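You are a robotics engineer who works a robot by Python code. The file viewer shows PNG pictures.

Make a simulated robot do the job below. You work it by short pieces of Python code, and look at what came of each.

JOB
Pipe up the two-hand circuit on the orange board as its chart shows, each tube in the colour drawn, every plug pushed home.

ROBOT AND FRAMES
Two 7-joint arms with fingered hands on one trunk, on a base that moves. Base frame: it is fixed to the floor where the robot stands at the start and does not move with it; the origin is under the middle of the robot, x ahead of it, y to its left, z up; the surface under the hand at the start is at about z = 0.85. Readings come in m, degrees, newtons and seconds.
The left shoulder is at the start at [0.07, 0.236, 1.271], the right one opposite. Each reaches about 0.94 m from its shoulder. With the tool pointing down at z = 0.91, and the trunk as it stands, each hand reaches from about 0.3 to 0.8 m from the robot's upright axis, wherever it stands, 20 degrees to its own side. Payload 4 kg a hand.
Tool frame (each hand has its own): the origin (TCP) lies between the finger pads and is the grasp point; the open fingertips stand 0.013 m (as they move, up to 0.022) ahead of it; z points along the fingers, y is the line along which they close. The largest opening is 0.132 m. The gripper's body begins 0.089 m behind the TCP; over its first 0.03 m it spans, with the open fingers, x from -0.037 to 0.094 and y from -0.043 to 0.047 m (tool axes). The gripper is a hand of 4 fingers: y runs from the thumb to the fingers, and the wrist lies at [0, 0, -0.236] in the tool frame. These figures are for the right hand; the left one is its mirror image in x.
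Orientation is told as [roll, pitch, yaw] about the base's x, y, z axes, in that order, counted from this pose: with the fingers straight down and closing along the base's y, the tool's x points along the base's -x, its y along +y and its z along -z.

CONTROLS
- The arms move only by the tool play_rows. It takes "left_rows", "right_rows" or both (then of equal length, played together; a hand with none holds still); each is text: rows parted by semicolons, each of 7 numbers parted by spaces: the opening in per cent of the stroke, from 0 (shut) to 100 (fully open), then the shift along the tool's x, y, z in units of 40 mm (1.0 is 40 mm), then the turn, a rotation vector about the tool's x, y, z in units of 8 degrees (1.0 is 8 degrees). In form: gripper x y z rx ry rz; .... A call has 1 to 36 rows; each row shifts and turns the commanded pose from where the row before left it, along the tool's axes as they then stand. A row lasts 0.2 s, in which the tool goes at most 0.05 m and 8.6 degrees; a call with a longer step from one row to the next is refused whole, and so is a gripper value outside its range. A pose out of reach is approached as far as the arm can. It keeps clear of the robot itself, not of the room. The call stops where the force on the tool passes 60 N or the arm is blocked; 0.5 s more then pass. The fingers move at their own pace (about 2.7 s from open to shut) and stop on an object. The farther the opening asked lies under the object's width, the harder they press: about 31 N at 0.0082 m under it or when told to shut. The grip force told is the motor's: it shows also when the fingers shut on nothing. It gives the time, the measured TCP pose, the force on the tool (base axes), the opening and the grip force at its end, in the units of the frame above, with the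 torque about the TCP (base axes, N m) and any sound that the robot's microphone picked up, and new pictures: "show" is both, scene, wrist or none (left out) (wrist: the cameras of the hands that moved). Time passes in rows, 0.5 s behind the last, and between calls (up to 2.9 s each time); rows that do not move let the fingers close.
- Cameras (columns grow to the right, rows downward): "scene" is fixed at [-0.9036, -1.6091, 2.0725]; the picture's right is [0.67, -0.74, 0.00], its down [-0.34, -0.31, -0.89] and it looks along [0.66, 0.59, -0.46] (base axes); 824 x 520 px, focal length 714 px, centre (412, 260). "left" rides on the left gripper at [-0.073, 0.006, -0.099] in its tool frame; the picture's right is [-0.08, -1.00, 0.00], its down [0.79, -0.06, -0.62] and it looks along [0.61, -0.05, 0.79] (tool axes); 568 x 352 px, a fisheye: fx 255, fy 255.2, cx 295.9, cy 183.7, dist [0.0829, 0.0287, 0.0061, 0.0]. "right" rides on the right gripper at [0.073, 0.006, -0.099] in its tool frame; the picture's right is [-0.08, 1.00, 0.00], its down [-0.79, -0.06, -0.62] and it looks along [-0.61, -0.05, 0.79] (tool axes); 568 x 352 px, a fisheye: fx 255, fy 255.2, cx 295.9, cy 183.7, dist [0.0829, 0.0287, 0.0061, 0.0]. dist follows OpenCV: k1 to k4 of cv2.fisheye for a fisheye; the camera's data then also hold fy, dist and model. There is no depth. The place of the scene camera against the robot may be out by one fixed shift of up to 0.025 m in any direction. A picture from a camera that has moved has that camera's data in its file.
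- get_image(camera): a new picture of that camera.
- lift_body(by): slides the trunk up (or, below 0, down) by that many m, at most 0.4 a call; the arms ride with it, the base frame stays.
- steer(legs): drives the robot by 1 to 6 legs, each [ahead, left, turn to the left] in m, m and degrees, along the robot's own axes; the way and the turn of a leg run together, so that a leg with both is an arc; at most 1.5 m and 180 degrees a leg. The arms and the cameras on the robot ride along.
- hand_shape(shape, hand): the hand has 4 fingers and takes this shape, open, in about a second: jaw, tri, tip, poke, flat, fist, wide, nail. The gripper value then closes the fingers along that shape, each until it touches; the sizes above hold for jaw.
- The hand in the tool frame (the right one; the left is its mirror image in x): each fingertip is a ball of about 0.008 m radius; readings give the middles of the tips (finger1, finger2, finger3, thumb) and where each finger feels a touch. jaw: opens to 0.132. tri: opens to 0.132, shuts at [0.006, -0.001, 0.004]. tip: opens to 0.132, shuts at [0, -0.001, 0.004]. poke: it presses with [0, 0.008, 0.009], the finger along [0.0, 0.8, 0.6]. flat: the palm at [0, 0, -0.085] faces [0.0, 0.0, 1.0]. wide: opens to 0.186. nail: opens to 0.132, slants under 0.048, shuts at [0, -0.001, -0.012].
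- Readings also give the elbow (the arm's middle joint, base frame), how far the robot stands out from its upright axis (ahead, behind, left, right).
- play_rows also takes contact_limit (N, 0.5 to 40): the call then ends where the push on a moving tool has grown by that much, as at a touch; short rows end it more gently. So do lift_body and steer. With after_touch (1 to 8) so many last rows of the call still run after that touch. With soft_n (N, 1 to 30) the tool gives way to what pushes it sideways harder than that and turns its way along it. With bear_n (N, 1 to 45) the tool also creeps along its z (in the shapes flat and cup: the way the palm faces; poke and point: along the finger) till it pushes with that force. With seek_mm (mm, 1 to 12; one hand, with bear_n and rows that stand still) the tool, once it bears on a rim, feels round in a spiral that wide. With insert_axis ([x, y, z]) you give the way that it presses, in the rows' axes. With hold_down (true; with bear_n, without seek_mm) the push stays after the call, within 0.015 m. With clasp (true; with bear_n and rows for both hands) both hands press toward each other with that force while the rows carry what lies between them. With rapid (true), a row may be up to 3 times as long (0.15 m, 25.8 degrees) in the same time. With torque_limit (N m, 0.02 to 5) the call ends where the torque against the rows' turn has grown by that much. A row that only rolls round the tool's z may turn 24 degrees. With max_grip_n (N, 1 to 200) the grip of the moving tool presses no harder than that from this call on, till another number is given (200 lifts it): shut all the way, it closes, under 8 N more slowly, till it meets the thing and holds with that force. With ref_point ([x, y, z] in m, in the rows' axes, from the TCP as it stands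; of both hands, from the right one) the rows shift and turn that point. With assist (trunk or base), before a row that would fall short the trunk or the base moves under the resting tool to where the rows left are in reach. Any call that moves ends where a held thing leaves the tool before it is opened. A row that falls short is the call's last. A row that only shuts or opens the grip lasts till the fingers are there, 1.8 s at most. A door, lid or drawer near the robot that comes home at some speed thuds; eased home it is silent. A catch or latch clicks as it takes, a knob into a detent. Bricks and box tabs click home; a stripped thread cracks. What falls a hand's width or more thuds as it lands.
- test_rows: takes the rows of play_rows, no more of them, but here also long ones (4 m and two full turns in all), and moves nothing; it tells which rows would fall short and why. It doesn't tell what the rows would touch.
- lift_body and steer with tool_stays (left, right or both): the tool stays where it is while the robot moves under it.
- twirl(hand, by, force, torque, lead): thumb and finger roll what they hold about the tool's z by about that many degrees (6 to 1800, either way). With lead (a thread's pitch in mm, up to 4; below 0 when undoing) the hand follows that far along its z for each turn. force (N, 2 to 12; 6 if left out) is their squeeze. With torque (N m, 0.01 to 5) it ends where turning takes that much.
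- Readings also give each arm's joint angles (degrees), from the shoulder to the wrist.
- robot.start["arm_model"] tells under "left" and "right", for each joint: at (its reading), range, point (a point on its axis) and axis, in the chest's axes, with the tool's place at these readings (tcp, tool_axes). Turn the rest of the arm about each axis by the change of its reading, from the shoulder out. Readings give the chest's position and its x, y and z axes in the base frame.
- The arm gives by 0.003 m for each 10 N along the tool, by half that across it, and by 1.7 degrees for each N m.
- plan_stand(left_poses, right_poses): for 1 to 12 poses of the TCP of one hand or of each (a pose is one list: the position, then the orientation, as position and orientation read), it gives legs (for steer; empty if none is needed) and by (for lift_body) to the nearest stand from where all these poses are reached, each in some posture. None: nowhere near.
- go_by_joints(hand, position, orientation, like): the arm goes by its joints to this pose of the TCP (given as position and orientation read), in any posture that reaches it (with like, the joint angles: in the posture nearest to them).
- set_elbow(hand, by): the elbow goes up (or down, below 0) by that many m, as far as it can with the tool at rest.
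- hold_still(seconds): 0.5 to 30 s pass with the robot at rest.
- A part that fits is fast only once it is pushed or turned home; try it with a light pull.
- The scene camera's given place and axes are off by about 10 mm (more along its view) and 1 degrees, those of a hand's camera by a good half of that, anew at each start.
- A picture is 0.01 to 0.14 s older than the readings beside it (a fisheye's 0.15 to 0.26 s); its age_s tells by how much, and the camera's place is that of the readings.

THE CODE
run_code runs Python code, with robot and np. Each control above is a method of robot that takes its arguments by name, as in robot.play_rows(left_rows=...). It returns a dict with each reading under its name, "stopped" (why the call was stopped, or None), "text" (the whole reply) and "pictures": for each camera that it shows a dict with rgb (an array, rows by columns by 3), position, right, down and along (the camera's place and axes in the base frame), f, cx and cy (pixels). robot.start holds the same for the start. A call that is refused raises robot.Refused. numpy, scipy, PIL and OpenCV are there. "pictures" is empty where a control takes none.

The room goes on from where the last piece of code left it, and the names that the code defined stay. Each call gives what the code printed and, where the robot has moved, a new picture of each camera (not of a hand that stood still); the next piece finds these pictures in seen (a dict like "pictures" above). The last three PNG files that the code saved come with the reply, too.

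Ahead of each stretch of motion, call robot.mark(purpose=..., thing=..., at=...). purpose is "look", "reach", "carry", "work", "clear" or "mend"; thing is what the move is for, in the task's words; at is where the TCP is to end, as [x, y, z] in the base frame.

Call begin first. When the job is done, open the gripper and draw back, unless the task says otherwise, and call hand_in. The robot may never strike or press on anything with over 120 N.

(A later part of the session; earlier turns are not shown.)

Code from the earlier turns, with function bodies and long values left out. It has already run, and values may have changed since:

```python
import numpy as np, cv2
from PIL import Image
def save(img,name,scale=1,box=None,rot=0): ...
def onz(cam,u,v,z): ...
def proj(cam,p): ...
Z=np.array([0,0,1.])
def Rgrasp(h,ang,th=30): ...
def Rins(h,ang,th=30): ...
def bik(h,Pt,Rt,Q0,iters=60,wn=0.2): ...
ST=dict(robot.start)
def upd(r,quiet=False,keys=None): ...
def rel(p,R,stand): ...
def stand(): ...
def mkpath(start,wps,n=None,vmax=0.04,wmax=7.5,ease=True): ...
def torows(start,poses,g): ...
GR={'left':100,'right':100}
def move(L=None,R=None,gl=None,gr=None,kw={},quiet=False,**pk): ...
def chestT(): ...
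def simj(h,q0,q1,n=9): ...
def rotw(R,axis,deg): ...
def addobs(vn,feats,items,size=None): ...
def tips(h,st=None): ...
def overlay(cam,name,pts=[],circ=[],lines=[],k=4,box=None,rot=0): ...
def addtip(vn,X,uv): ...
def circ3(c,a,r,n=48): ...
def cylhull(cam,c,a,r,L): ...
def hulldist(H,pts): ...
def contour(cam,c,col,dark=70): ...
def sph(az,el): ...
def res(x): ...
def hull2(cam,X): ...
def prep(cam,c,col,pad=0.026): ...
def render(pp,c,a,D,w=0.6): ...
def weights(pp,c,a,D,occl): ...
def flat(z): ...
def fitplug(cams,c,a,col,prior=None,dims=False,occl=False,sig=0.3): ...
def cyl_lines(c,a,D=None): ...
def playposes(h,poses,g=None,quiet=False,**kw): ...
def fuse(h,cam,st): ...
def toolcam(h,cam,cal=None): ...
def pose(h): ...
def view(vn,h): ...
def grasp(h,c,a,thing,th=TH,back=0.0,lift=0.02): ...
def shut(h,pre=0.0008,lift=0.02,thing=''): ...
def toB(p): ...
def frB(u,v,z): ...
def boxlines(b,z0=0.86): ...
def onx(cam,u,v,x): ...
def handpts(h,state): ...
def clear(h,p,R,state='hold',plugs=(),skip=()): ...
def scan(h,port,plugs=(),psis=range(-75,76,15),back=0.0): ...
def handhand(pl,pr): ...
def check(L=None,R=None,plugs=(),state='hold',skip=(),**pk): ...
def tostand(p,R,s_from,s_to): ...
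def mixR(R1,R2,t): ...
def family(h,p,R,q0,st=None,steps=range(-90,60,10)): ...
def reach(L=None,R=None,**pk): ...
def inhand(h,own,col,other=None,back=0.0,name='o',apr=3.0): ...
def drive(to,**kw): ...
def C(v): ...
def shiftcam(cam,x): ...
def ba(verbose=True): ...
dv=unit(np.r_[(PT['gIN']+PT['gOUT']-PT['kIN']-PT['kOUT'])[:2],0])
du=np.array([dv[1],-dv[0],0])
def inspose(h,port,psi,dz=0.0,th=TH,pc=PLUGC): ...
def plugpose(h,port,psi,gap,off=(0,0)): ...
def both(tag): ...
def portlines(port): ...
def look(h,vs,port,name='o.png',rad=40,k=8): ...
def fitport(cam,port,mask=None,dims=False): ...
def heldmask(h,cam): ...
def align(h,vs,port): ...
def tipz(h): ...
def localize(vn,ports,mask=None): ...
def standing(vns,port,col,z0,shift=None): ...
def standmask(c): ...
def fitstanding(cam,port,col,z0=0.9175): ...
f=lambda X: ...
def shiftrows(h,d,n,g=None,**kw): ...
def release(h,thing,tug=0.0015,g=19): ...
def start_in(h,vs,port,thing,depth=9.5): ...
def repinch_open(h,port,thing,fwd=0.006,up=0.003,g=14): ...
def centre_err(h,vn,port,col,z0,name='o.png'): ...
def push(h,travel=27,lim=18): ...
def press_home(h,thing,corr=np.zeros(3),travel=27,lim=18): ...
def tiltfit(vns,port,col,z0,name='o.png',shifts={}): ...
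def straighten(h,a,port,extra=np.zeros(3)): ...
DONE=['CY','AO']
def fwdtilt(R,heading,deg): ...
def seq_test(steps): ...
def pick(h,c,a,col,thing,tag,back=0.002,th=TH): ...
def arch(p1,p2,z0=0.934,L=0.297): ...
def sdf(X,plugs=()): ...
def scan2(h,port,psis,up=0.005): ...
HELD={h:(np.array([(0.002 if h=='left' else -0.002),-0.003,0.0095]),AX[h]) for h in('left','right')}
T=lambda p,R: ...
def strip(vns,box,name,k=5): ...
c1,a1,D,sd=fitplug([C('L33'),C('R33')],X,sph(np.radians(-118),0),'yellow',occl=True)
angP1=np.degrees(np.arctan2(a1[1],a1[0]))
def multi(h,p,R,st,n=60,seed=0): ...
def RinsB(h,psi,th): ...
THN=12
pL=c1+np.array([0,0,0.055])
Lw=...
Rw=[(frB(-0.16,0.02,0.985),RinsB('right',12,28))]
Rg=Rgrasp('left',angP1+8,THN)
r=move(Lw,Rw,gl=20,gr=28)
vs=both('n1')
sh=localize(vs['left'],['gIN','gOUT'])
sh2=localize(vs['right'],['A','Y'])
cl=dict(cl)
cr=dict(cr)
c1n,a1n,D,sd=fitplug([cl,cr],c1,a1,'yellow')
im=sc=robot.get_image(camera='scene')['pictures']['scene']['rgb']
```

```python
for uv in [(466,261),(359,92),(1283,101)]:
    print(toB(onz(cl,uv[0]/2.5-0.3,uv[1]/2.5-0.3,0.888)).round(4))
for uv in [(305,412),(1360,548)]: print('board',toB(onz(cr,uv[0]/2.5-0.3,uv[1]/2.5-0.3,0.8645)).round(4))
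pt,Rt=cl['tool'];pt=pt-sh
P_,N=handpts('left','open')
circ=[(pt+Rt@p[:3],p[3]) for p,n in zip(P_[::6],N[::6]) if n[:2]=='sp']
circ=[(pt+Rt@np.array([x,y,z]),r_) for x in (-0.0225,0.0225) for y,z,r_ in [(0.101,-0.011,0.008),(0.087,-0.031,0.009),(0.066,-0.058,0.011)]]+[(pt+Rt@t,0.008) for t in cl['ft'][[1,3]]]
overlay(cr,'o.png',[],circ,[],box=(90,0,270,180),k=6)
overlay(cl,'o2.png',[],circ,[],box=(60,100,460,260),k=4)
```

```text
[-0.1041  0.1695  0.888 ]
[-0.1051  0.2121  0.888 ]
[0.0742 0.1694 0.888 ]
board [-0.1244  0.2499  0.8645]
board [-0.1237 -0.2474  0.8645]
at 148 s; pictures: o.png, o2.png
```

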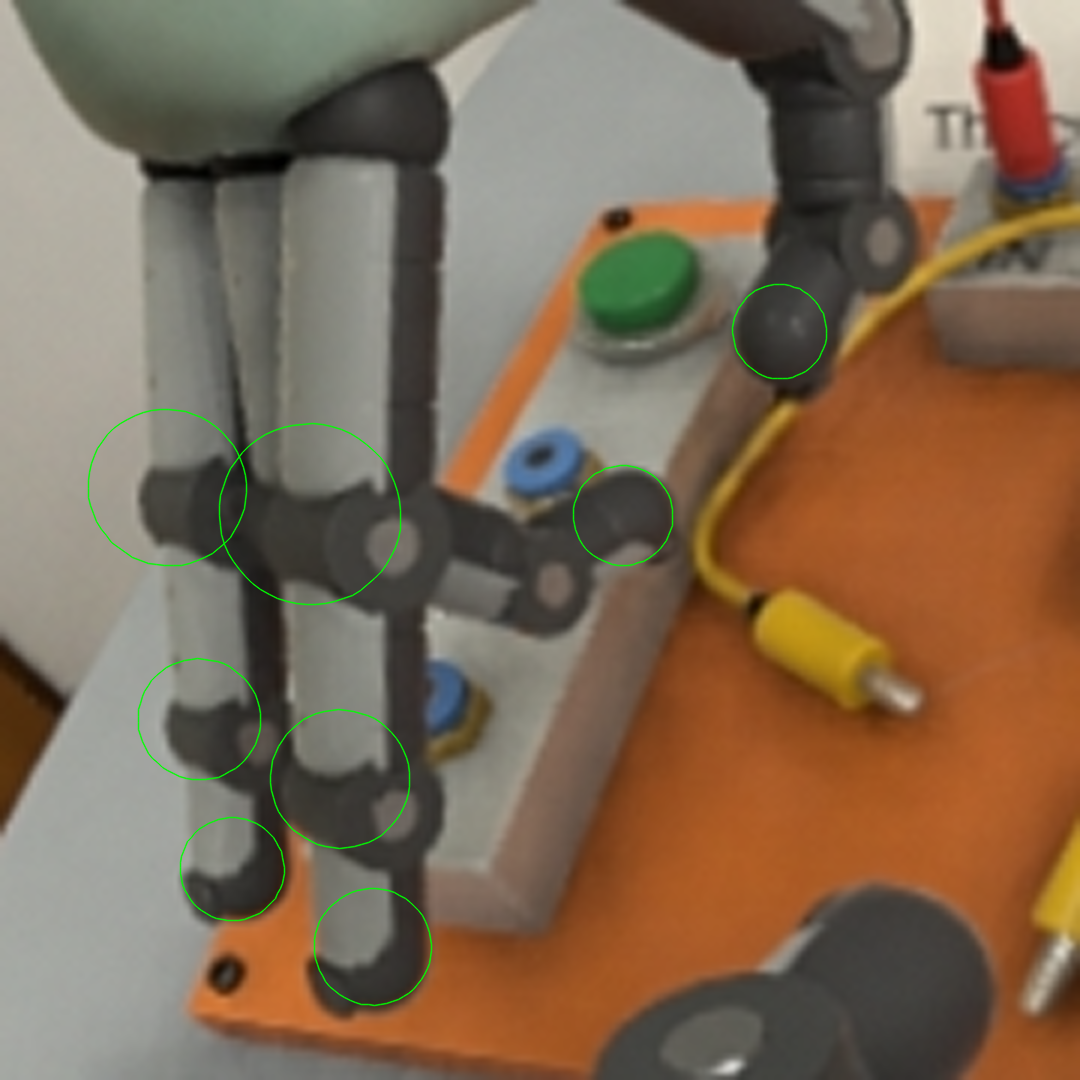

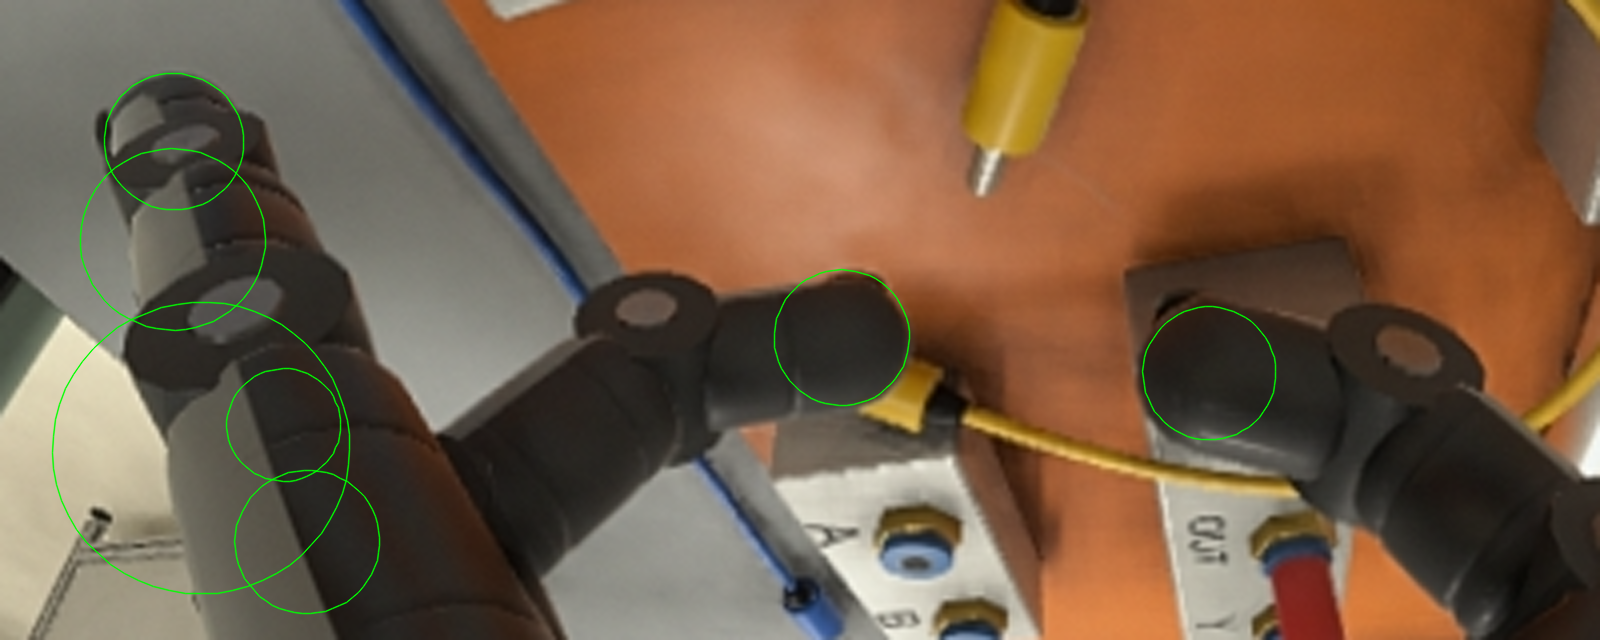

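```python
NM=np.array([0.0,-0.00125,-0.012])
angP1=np.degrees(np.arctan2(a1n[1],a1n[0]))
Rg=Rgrasp('left',angP1+7,0)
tgt=c1n+sh+0.003*Rg[:,1];tgt[2]=0.8645+0.009
tcp=tgt-Rg@NM;print(tcp)
poses=[(tcp+[0,0,0.040],mixR(pose('left')[1],Rg,0.55))]+[(tcp+[0,0,dz],Rg) for dz in (0.022,0.012,0.007,0.004,0.002,0.0005,-0.001,-0.0025,-0.004)]
print(robot.test_rows(left_rows=torows(pose('left'),poses,20))['text'].split('\n')[0])
robot.mark(purpose='mend',thing='plug of the dropped yellow tube',at=tcp.tolist())
r=playposes('left',poses,contact_limit=3)
print(r['text'])
vs=both('n2');cl2,cr2=C(vs['left']),C(vs['right'])
overlay(cl2,'o.png',[],[(t,0.008) for t in tips('left')],box=(60,100,460,260),k=4)
overlay(cr2,'o2.png',[],[],box=(110,20,290,220),k=5)
```

```text
[0.7836 0.3244 0.8615]
every row is in reach
t 151.4 stopped stopped in row 8 (left hand): the force on the tool changed by as much as was asked; the commanded pose now lies on the row's line, as far along as the tool got
  left [0.7844, 0.3253, 0.8645] [0.3, -0.2, 59.8] F [-2.7, 0.5, 3.7] T [0.1, 0.11, 0.09] w 0.0268 g 0.1 q [23, -6, -14, 65, 26, -89, 155]
   {'left_touch': [[-0.0251, 0.0772, -0.0247], None, None, None], "left joints allow a turn about the tool's z of": [360.0, -50.0], 'stopped in row 8 (left hand)': "the force on the tool changed by as much as was asked; the commanded pose now lies on the row's line, as far along as the tool got"}
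t: 151.4
left_position: [0.7844, 0.3253, 0.8645]
left_orientation: [0.3, -0.2, 59.8]
left_force: [-2.7, 0.5, 3.7]
left_wrist_torque: [0.1, 0.11, 0.09]
left_width: 0.0268
left_finger_force: 0.1
left_shape: nail
left_fingertips: [[-0.0232, 0.1016, -0.0102], [0.0003, 0.0208, -0.0107], [0.0218, 0.1016, -0.0119], [0.0004, -0.0233, -0.0129]]
left_touch: [[-0.0251, 0.0772, -0.0247], -, -, -]
left_joint angles: [23.3, -6.1, -13.5, 65.0, 25.6, -89.1, 154.7]
left_elbow: [0.4626, 0.4744, 1.138]
right_position: [0.6492, 0.2353, 0.9858]
right_orientation: [-0.1, 61.8, -177.2]
right_force: [1.5, -0.1, -0.3]
right_wrist_torque: [0.03, -0.01, 0.0]
right_width: 0.0365
right_finger_force: 0.1
right_shape: tip
right_fingertips: [[0.0223, 0.1022, -0.0113], [0.0006, 0.0265, 0.005], [-0.0227, 0.1027, -0.0118], [-0.0008, -0.0282, 0.004]]
right_joint angles: [-6.0, 17.6, -55.6, 111.5, 38.0, -33.9, 91.9]
right_elbow: [0.1517, 0.0315, 1.107]
left joints allow a turn about the tool's z of: [360.0, -50.0]
trunk travel left (down, up): [-0.923, 0.017]
robot x, y, heading: [0.1838, 0.3528, -15.6]
stands out: [0.659, 0.288, 0.299, 0.389]
chest position: [0.1878, 0.3509, 1.4429]
chest axes: [[0.963, -0.2696, -0.0018], [0.2696, 0.963, 0.0002], [0.0017, -0.0007, 1.0]]
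stopped in row 8 (left hand): the force on the tool changed by as much as was asked; the commanded pose now lies on the row's line, as far along as the tool got
at 151 s; pictures: scene, left, o.png, o2.png
```

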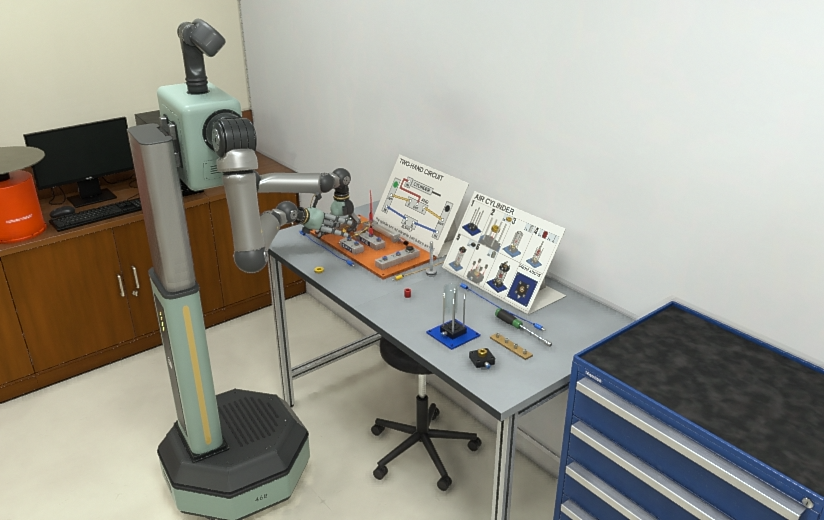

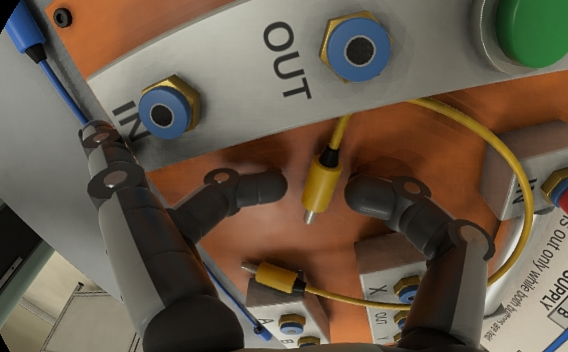

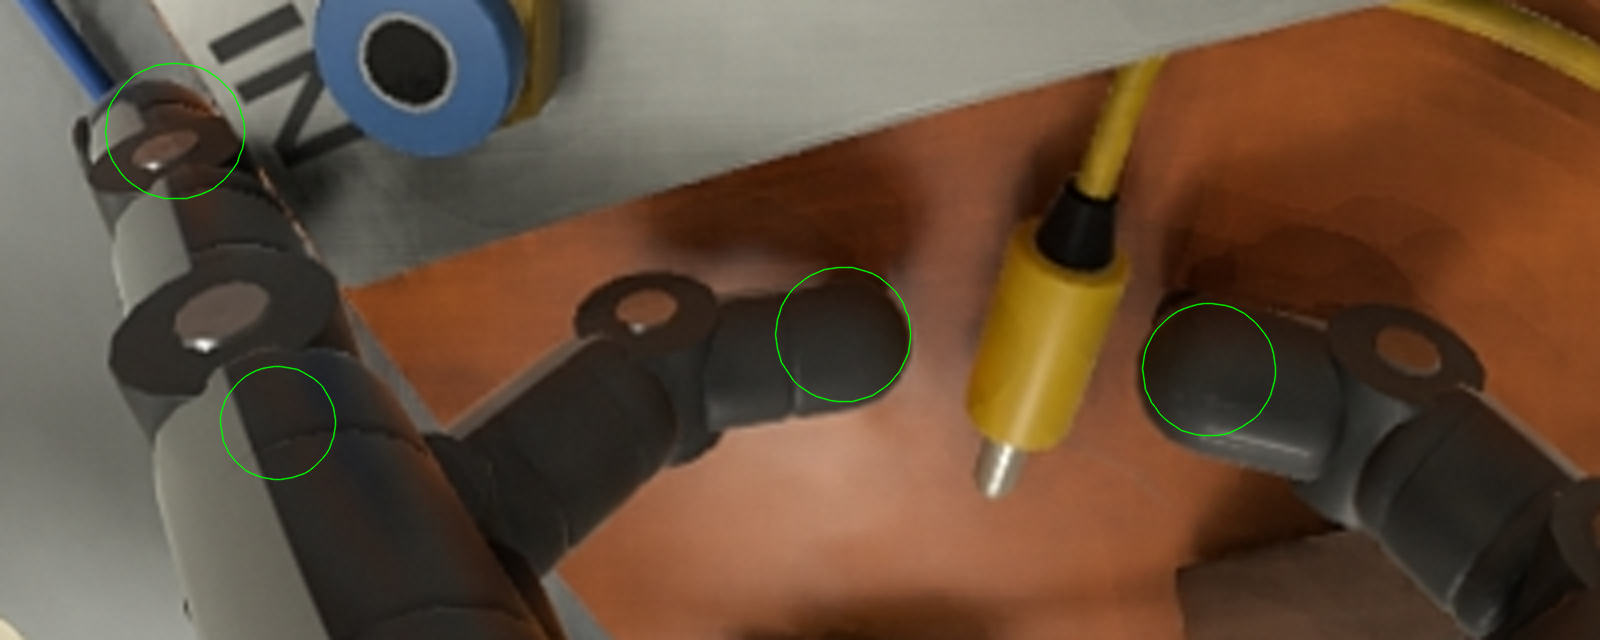

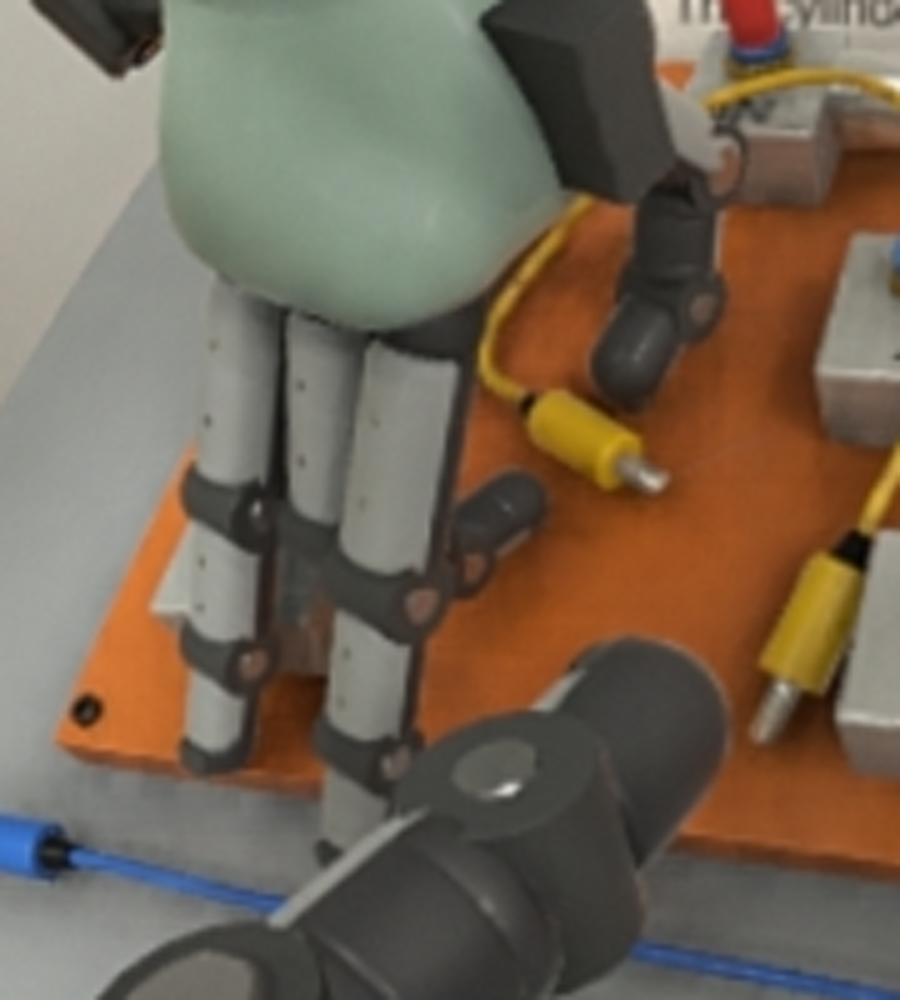

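```python
p0,R0_=pose('left')
p1=p0-0.004*du-0.001*dv
Rg2=rotw(Rg,Z,1.0)
r=playposes('left',[(p0-0.002*du,Rg2),(p1,Rg2)]+[(p1-Z*dz,Rg2) for dz in (0.0015,0.003,0.004,0.005,0.006,0.007)],contact_limit=4)
print(ST['left_fingertips'],r.get('left_touch'))
vs=both('n3');cl2,cr2=C(vs['left']),C(vs['right'])
overlay(cl2,'o.png',[],[(t,0.008) for t in tips('left')],box=(60,100,460,260),k=4)
overlay(cr2,'o2.png',[],[],box=(110,20,290,220),k=5)
```

```text
t 153.6 stopped stopped in row 8 (left hand): the force on the tool changed by as much as was asked; the commanded pose now lies on the row's line, as far along as the tool got
  left [0.7814, 0.3237, 0.8618] [0.1, -0.2, 59.7] F [-0.7, 0.7, 2.0] T [-0.01, -0.02, 0.01] w 0.0264 g 0.0 q [23, -6, -13, 65, 26, -88, 154]
   {'left_touch': [[-0.025, 0.0752, -0.0292], [0.0016, 0.0167, -0.0026], None, [-0.0002, -0.023, -0.003]], "left joints allow a turn about the tool's z of": [360.0, -40.0], 'stopped in row 8 (left hand)': "the force on the tool changed by as much as was asked; the commanded pose now lies on the row's line, as far along as the tool got"}
[[-0.0224, 0.102, -0.0106], [0.0003, 0.0208, -0.0107], [0.0218, 0.1016, -0.0119], [0.0, -0.0233, -0.0117]] [[-0.025, 0.0752, -0.0292], [0.0016, 0.0167, -0.0026], None, [-0.0002, -0.023, -0.003]]
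at 154 s; pictures: scene, left, o.png, o2.png
```

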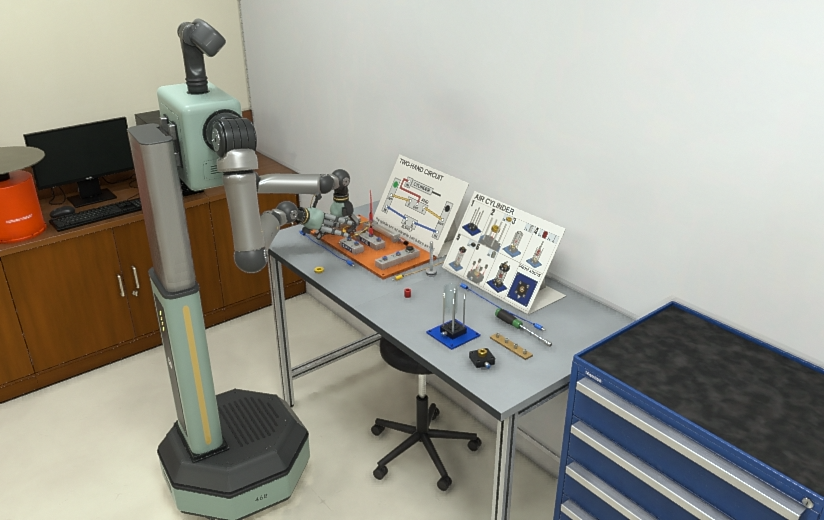

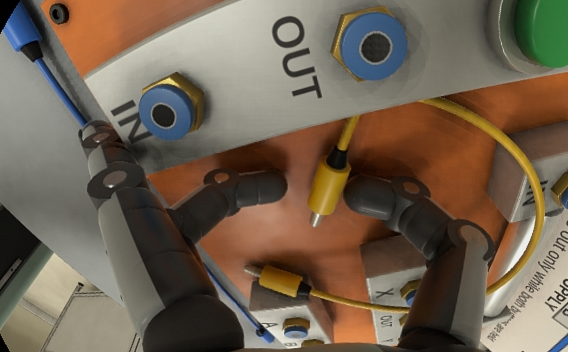

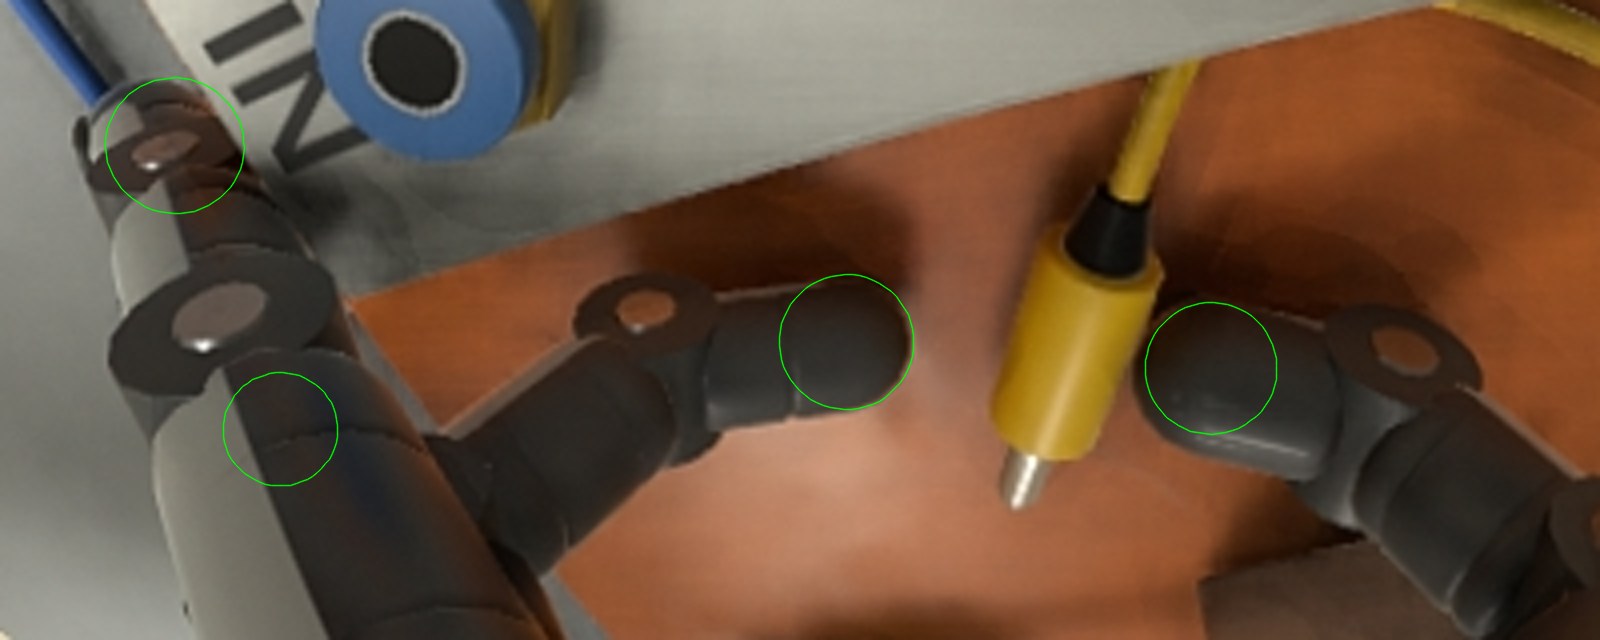

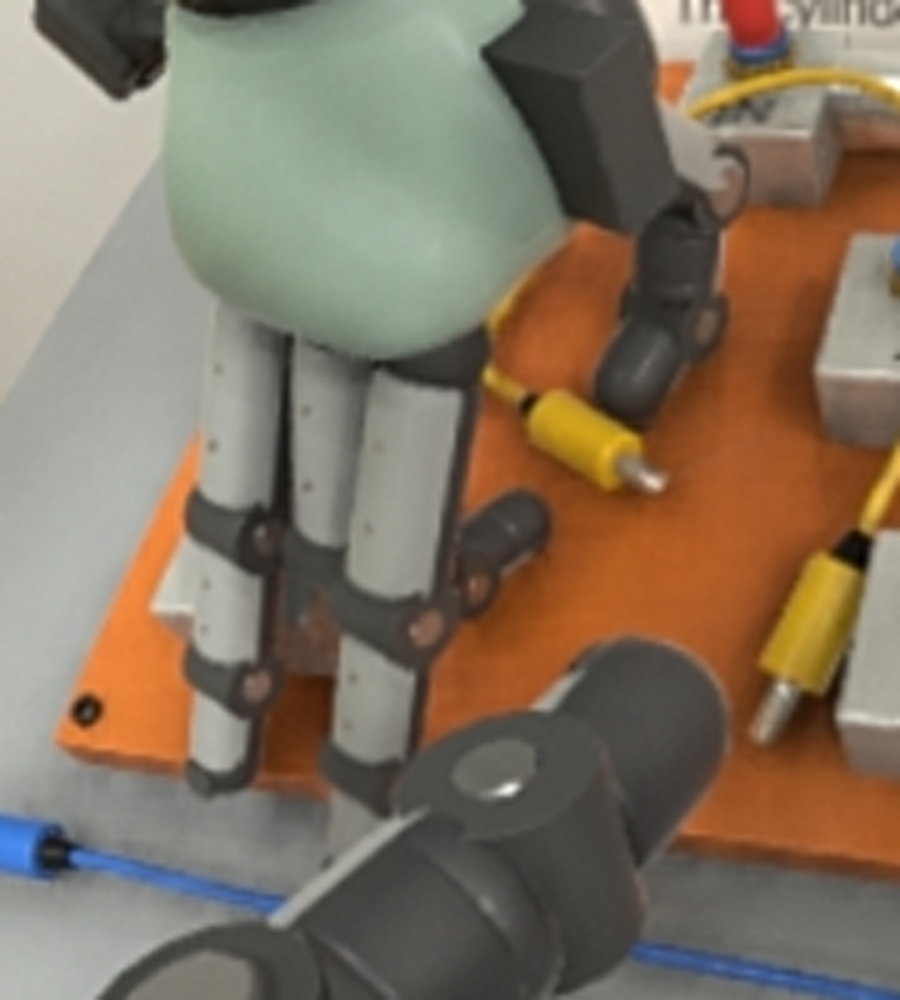

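```python
r=robot.play_rows(left_rows='0 0 0 0 0 0 0; 0 0 0 0 0 0 0; 0 0 0 0 0 0 0',max_grip_n=5,bear_n=3);GR['left']=0;upd(r,keys=['left'])
print(ST['left_fingertips'],r.get('left_touch'))
view('Ln4','left')
overlay(C('Ln4'),'o.png',[],[(t,0.008) for t in tips('left')],box=(200,110,440,250),k=5)
```

```text
t 155.1 stopped None
  left [0.7799, 0.325, 0.8597] [0.2, -0.3, 59.8] F [-2.8, 0.4, 2.8] T [0.22, 0.12, 0.11] w 0.0112 g 4.9 q [23, -6, -14, 65, 26, -89, 154]
   {'left_mean force': [-0.55, -0.17, 3.01], 'left_touch': [[-0.0246, 0.0729, -0.0292], [0.0006, 0.0058, -0.0124], None, [-0.0004, -0.0092, -0.0118]], 'right_mean force': [0.09, -0.08, -0.13], "left joints allow a turn about the tool's z of": [360.0, -40.0]}
[[-0.0224, 0.0999, -0.0083], [0.001, 0.0117, -0.0121], [0.0231, 0.0947, -0.0058], [0.0002, -0.0169, -0.0141]] [[-0.0246, 0.0729, -0.0292], [0.0006, 0.0058, -0.0124], None, [-0.0004, -0.0092, -0.0118]]
at 155 s; pictures: scene, left, o.png
```

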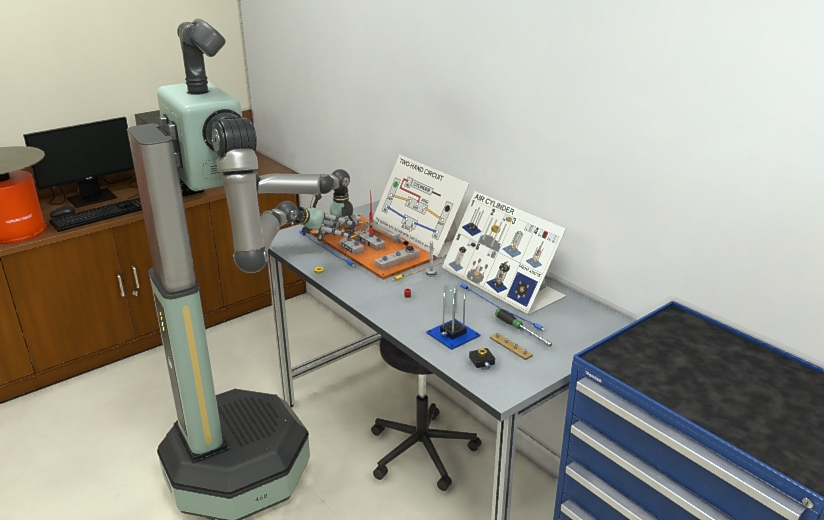

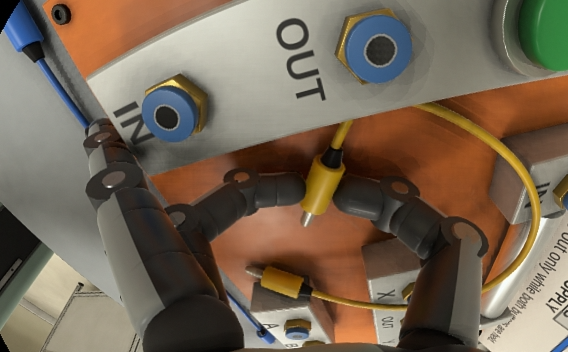

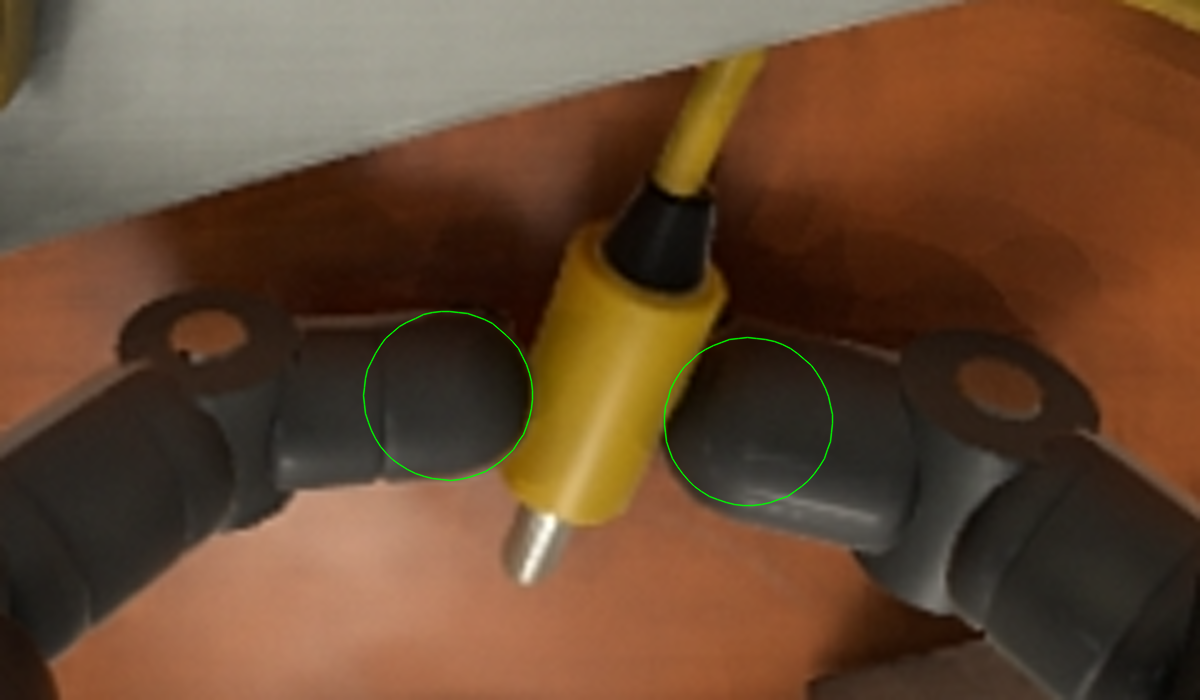

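```python
p0,R0_=pose('left')
robot.mark(purpose='carry',thing='yellow tube, plug for green OUT',at=(p0+[0,0,0.03]).tolist())
r=playposes('left',[(p0+[0,0,dz],R0_) for dz in (0.007,0.015,0.023,0.031)],g=0)
print(ST['left_fingertips'])
vs=both('n5')
def inhand2(h,own,col,other=None,th=0,c0=None,name='o',apr=8.0):
    cam=C(own);pt,Rt=cam['tool'];ft=cam['ft'];s=1 if h=='left' else -1
    ax=np.array([s*np.cos(np.radians(th)),0,np.sin(np.radians(th))])
    c0=(ft[1]+ft[3])/2 if c0 is None else c0
    def prior(c,a):
        ct=Rt.T@(c-pt);at=Rt.T@a;return np.r_[(ct-c0)/[0.005,0.003,0.0015],(at-ax)/np.radians(apr)]
    cams=[cam]+([C(other)] if other else [])
    c,a,D,sd=fitplug(cams,pt+Rt@c0,Rt@ax,col,prior=prior,occl=True)
    ct=Rt.T@(c-pt);at=Rt.T@a;print(h,'c',(ct*1000).round(1),'a',at.round(3),'pitch',np.degrees(np.arcsin(at[2])).round(1),'side',np.degrees(np.arcsin(at[1])).round(1),'tip',((ct+at*0.028)*1000).round(1),'sd',sd.round(2))
    tiles=[]
    for cm in cams:
        u,v=proj(cm,c).round().astype(int);u=np.clip(u,45,523);v=np.clip(v,45,307);overlay(cm,'tmp.jpg',[c],[],cyl_lines(c,a),box=(u-45,v-45,u+45,v+45),k=7);tiles.append(np.array(Image.open('tmp.jpg')))
    Image.fromarray(np.hstack(tiles)).save(name+'.png')
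    return ct,at
HELD['left']=inhand2('left',vs['left'],'yellow')
overlay(C(vs['right']),'o2.png',[],[],box=(110,0,350,200),k=5)
```

```text
t 156.4 stopped None
  left [0.7794, 0.3256, 0.8898] [-0.4, -0.1, 59.8] F [0.4, 0.6, -0.1] T [0.03, 0.01, -0.01] w 0.0105 g 4.4 q [22, -5, -16, 71, 28, -94, 154]
   {'left_touch': [None, [0.0012, 0.0056, -0.0115], None, [-0.0015, -0.0086, -0.0121]], "left joints allow a turn about the tool's z of": [360.0, -60.0]}
[[-0.023, 0.0848, -0.0004], [0.0, 0.0106, -0.0113], [0.023, 0.0871, -0.0016], [0.0002, -0.0169, -0.0141]]
left c [ -1.8  -2.9 -10.6] a [ 0.988  0.152 -0.026] pitch -1.5 side 8.7 tip [ 25.8   1.4 -11.3] sd [0.05 0.15 0.19 0.07 0.15]
at 156 s; pictures: scene, left, o.png, o2.png
```

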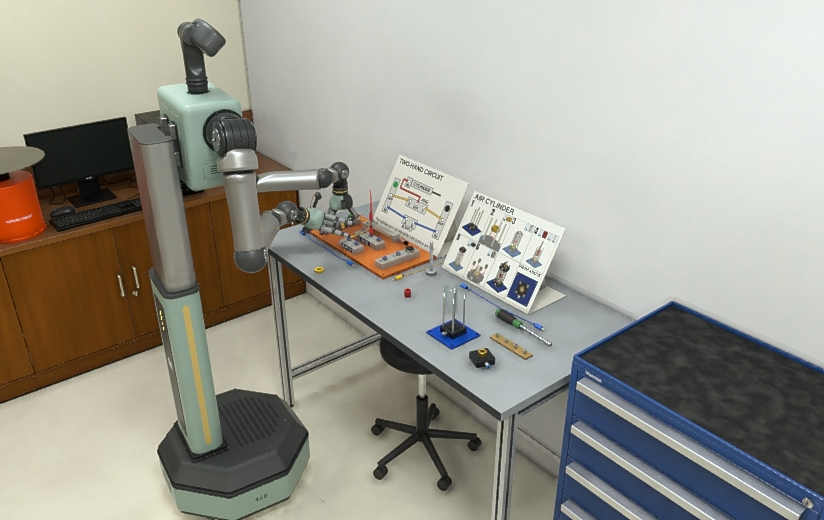

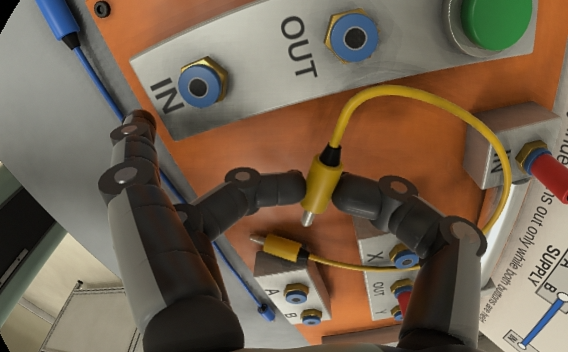

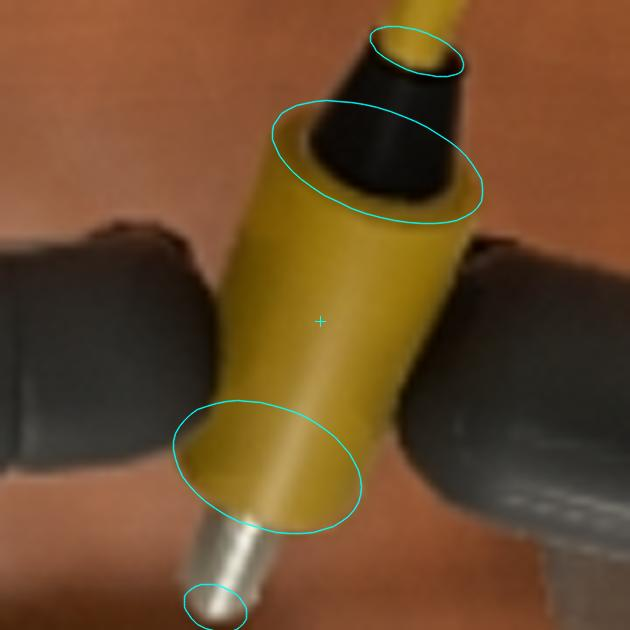

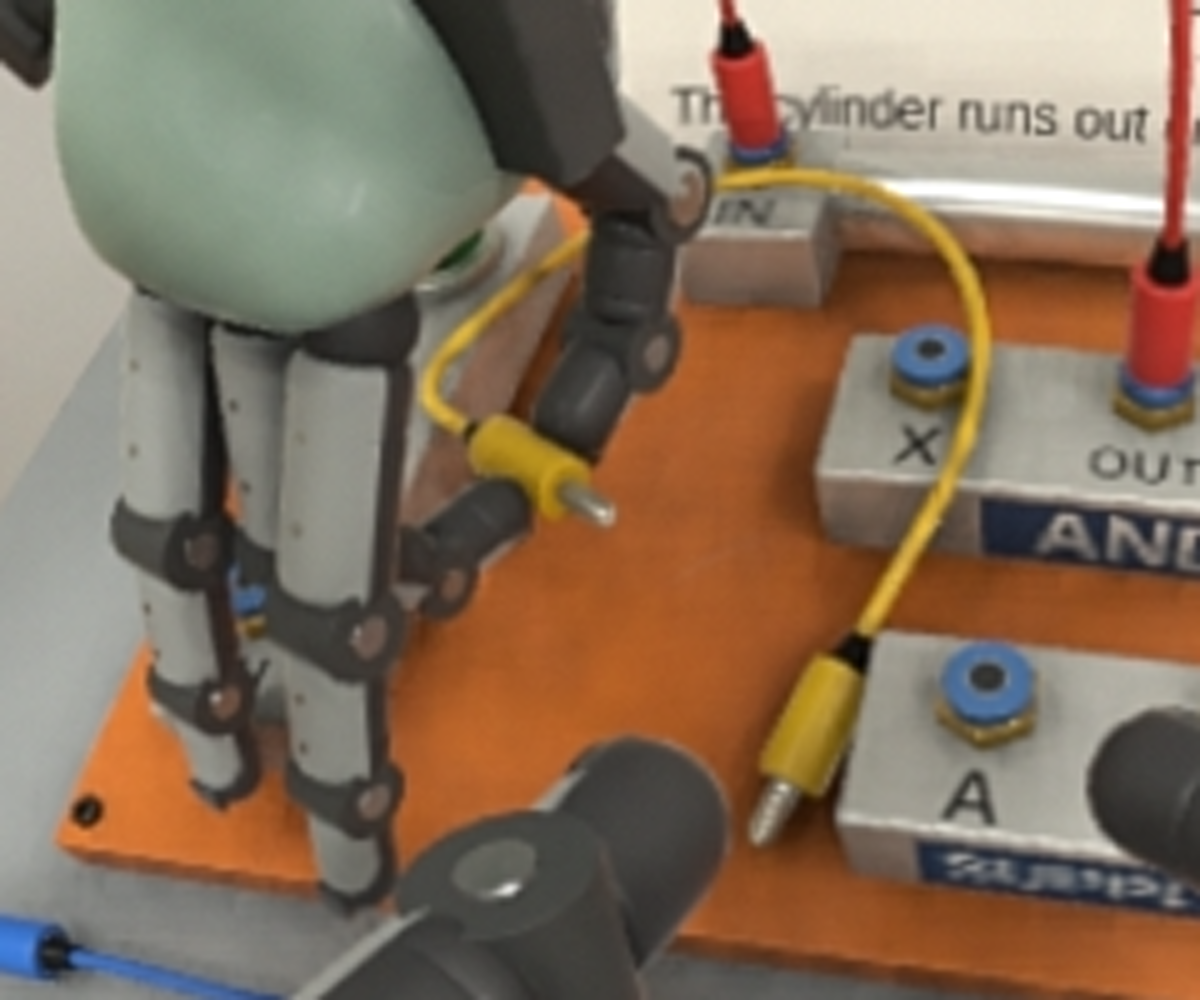

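```python
p0,R0_=pose('left')
r=playposes('left',[(p0+[0,0,dz],R0_) for dz in (0.002,0.005,0.008)],g=0,max_grip_n=14)
print(ST['left_fingertips'])
view('Ln6','left')
HELD['left']=inhand2('left','Ln6','yellow')
```

```text
t 157.3 stopped None
  left [0.7783, 0.3247, 0.8981] [-0.4, -0.1, 59.8] F [-0.6, 0.3, -0.1] T [0.02, 0.04, -0.02] w 0.0082 g 14.0 q [22, -4, -17, 72, 28, -95, 154]
   {'left_touch': [[-0.0256, 0.0736, 0.0075], [0.0008, 0.0054, -0.0108], None, [0.0, -0.0093, -0.0115]], "left joints allow a turn about the tool's z of": [360.0, -70.0]}
[[-0.0231, 0.0787, 0.0022], [0.0, 0.0106, -0.0113], [0.0235, 0.0784, 0.0028], [0.0002, -0.0159, -0.0141]]
left c [-1.5 -2.7 -9.9] a [ 0.991  0.129 -0.033] pitch -1.9 side 7.4 tip [ 26.2   0.9 -10.8] sd [0.06 0.16 0.2  0.08 0.16]
at 157 s; pictures: scene, left, o.png
```

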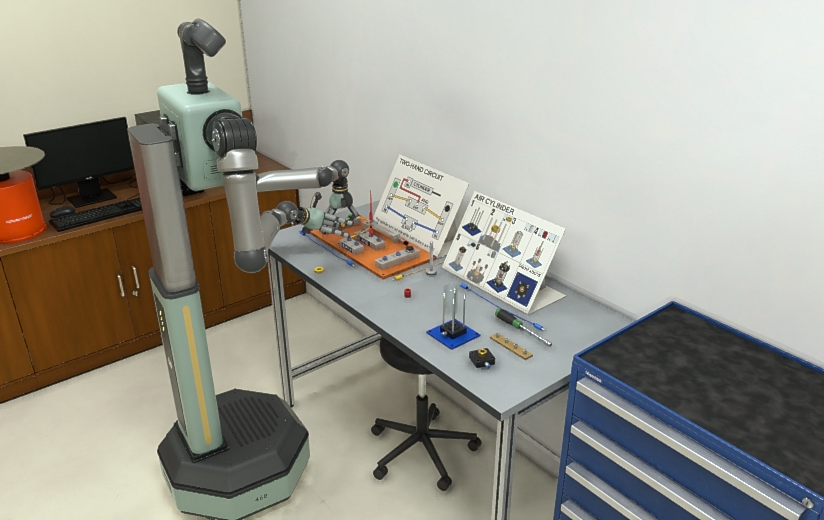

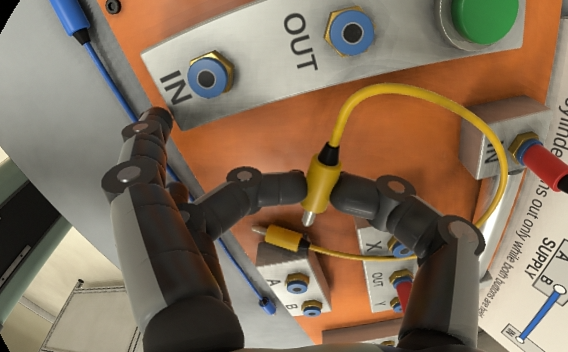

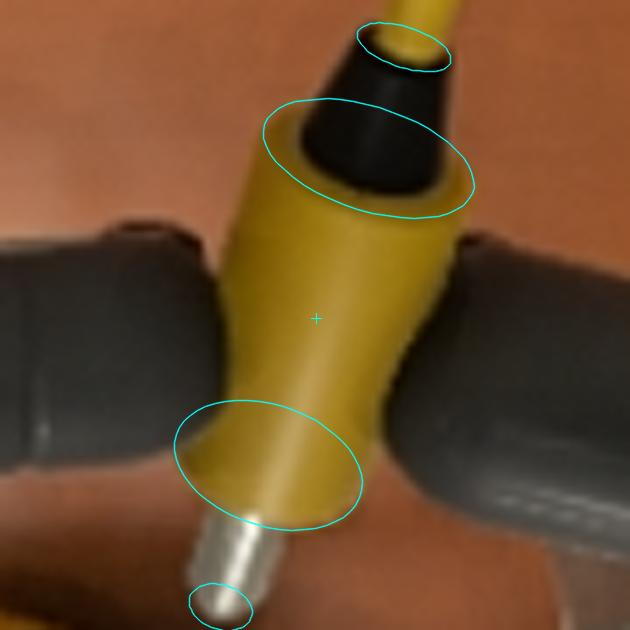

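```python
def track(h,wps,q0=None,st=None,every=3,**pk):
    q=np.array(ST[h+'_joint angles'] if q0 is None else q0,float);st=st or stand()
    for i,(p,R) in enumerate(mkpath(pose(h),wps,**pk)):
        pr,Rr=rel(p,R,st);Q,err,mg,pts=bik(h,pr[None],Rr[None],q[None],iters=12,wn=0.05);q=Q[0]
        if i%every==0 or err[0]>0.002: print('  ',i,q.round().astype(int).tolist(),round(err[0],4))
    print('  end',q.round().astype(int).tolist());return q
Lw=[(frB(-0.055,0.125,0.955),Rins('left',35,88)),(frB(-0.075,0.135,1.04),Rins('left',-20,72)),(frB(-0.085,0.155,1.115),Rins('left',-65,55))]
check(Lw,None,plugs=DONE)
track('left',Lw)
```

```text
0 d 0.171 el [25, 86] (88, 'sp-1', 'th') [(9.5, 'G', 'sp+1')]
1 d 0.160 el [25, 86] (90, 'sp-1', 'th') [(24.8, 'gIN', 'sp+1')]
2 d 0.151 el [26, 86] (94, 'sp-1', 'th') [(35.2, 'gIN', 'sp+1')]
3 d 0.145 el [27, 86] (100, 'sp-1', 'th') [(47.4, 'gIN', 'sp+1')]
4 d 0.141 el [29, 86] (105, 'sp-1', 'th') [(58.6, 'gIN', 'sp+1')]
5 d 0.138 el [31, 86] (109, 'th', 'th') [(67.2, 'redarch', 'th')]
6 d 0.136 el [33, 86] (105, 'th', 'th') [(72.6, 'redarch', 'th')]
7 d 0.136 el [35, 86] (101, 'th', 'th') [(80.8, 'redarch', 'th')]
8 d 0.136 el [37, 86] (99, 'th', 'th') [(90.7, 'redarch', 'th')]
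9 d 0.138 el [39, 86] (99, 'th', 'th') [(101.6, 'redarch', 'th')]
10 d 0.141 el [41, 86] (100, 'th', 'th') [(112.3, 'redarch', 'th')]
11 d 0.145 el [43, 86] (103, 'th', 'th') [(120.4, 'redarch', 'th')]
12 d 0.149 el [45, 86] (107, 'th', 'cam') [(126.8, 'redarch', 'th')]
13 d 0.155 el [48, 86] (106, 'th', 'cam') [(131.8, 'redarch', 'th')]
14 d 0.162 el [50, 86] (108, 'th', 'cam') [(137.3, 'redarch', 'sp+1')]
15 d 0.169 el [53, 86] (113, 'th', 'cam') [(135.7, 'redarch', 'sp+1')]
16 d 0.178 el [56, 86] (120, 'th', 'cam') [(135.5, 'redarch', 'sp+1')]
17 d 0.187 el [58, 86] (129, 'th', 'cam') [(137.0, 'redarch', 'sp+1')]
18 d 0.191 el [60, 86] (134, 'th', 'cam') [(138.3, 'redarch', 'sp+1')]
every row is in reach
   0 [23, -4, -18, 72, 31, -96, 149] 0.0
   3 [23, 0, -23, 82, 29, -104, 134] 0.0
   6 [20, 4, -26, 94, 24, -105, 121] 0.0
   9 [15, 5, -24, 104, 17, -104, 105] 0.0
   12 [9, 0, -14, 113, 11, -102, 82] 0.0
   15 [8, -15, 2, 119, 10, -104, 45] 0.0
   18 [13, -20, 11, 120, 20, -112, 12] 0.0
  end [13, -20, 11, 120, 20, -112, 12]
at 157 s; pictures: scene
```

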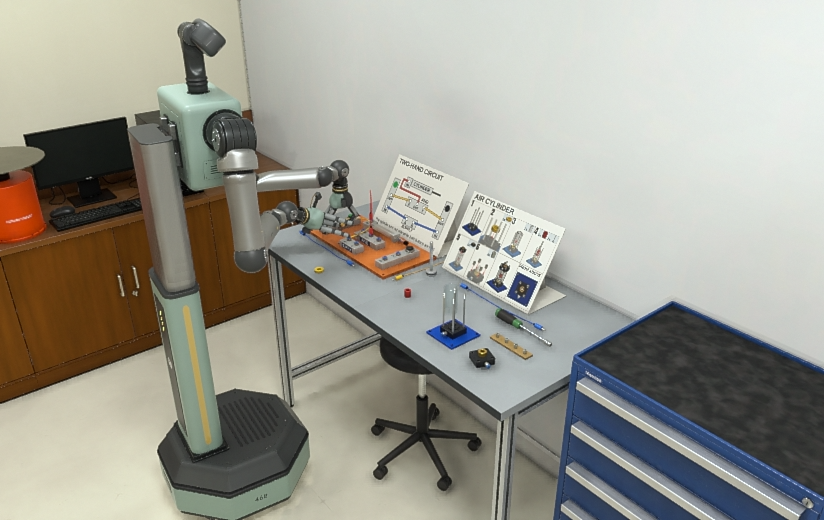

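```python
for W in ([(35,78),(-8,52),(-50,36),(-68,33)],[(30,75),(-15,45),(-55,30),(-70,28)]):
    Lw=[(frB(*p),Rins('left',*w)) for p,w in zip([(-0.055,0.125,0.955),(-0.07,0.135,1.03),(-0.075,0.155,1.11),(-0.075,0.165,1.2)],W)]
    print(reach(Lw));track('left',Lw)
```

```text
every row is in reach
   0 [23, -4, -20, 72, 31, -96, 150] 0.0
   3 [24, 5, -36, 83, 34, -102, 140] 0.0
   6 [22, 15, -46, 99, 35, -98, 133] 0.0
   9 [19, 24, -51, 111, 33, -88, 124] 0.0
   12 [-4, 9, -19, 122, 10, -73, 96] 0.0
   15 [3, -5, 19, 122, -80, -59, 132] 0.0
   18 [14, 33, 4, 121, -79, -21, 153] 0.0
  end [18, 39, 1, 120, -77, -14, 155]
every row is in reach
   0 [23, -4, -19, 72, 31, -95, 150] 0.0
   3 [23, 5, -35, 82, 35, -99, 140] 0.0
   6 [22, 14, -46, 96, 36, -96, 133] 0.0
   9 [18, 24, -52, 109, 35, -85, 124] 0.0
   12 [3, 25, -35, 120, 18, -68, 112] 0.0
   15 [-6, 14, 0, 122, -46, -50, 127] 0.0
   18 [3, 26, 7, 120, -69, -24, 139] 0.0
  end [13, 38, 4, 119, -74, -10, 148]
at 157 s; pictures: scene
```

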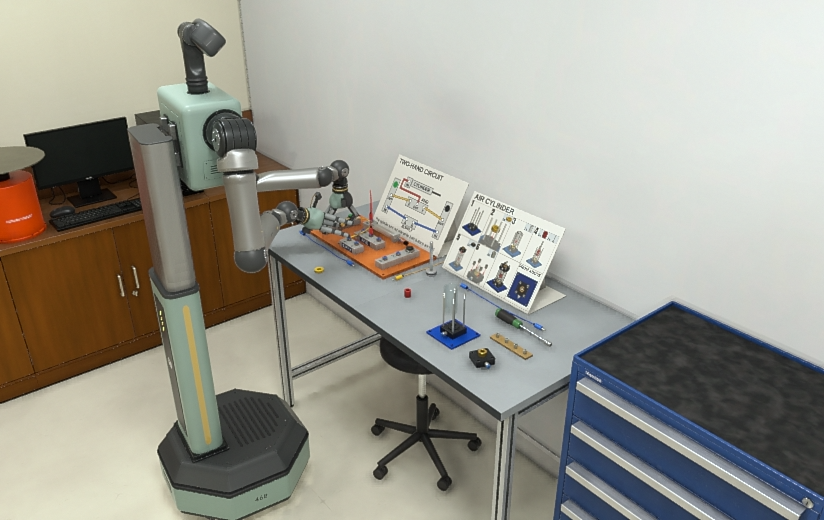

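```python
Lw=[(frB(*p),Rins('left',*w)) for p,w in zip([(-0.055,0.125,0.955),(-0.068,0.135,1.025),(-0.072,0.15,1.09)],[(30,75),(-15,45),(-58,30)])]
print(reach(Lw))
robot.mark(purpose='carry',thing='yellow tube, lifted so that its other plug hangs',at=Lw[-1][0].tolist())
r=move(Lw,None,gl=0,n=22)
print(ST['left_fingertips'])
vs=both('n7')
HELD['left']=inhand2('left',vs['left'],'yellow')
Image.fromarray(C(vs['left'])['rgb']).resize((1420,880),Image.LANCZOS).save('l.png')
Image.fromarray(C(vs['right'])['rgb']).resize((1420,880),Image.LANCZOS).save('r.png')
```

```text
every row is in reach
t 163.0 stopped None
  left [0.758, 0.35, 1.09] [-0.9, -59.6, -57.3] F [0.6, -0.4, 0.1] T [0.01, -0.01, 0.0] w 0.0079 g 13.8 q [2, 43, -13, 118, -42, -21, 140]
   {'left_touch': [None, [0.0011, 0.0049, -0.0114], None, [-0.0011, -0.0087, -0.0104]], "left joints allow a turn about the tool's z of": [320.0, -40.0]}
   err left [ 1.4 -0.   0. ] mm 0.6 deg
[[-0.0221, 0.078, 0.0041], [-0.0001, 0.0104, -0.0109], [0.0235, 0.0784, 0.0028], [-0.0002, -0.0156, -0.013]]
left c [-2.3 -2.8 -9.7] a [ 0.993  0.108 -0.052] pitch -3.0 side 6.2 tip [ 25.5   0.3 -11.1] sd [0.03 0.1  0.23 0.1  0.15]
at 163 s; pictures: scene, left, o.png, l.png, r.png
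```

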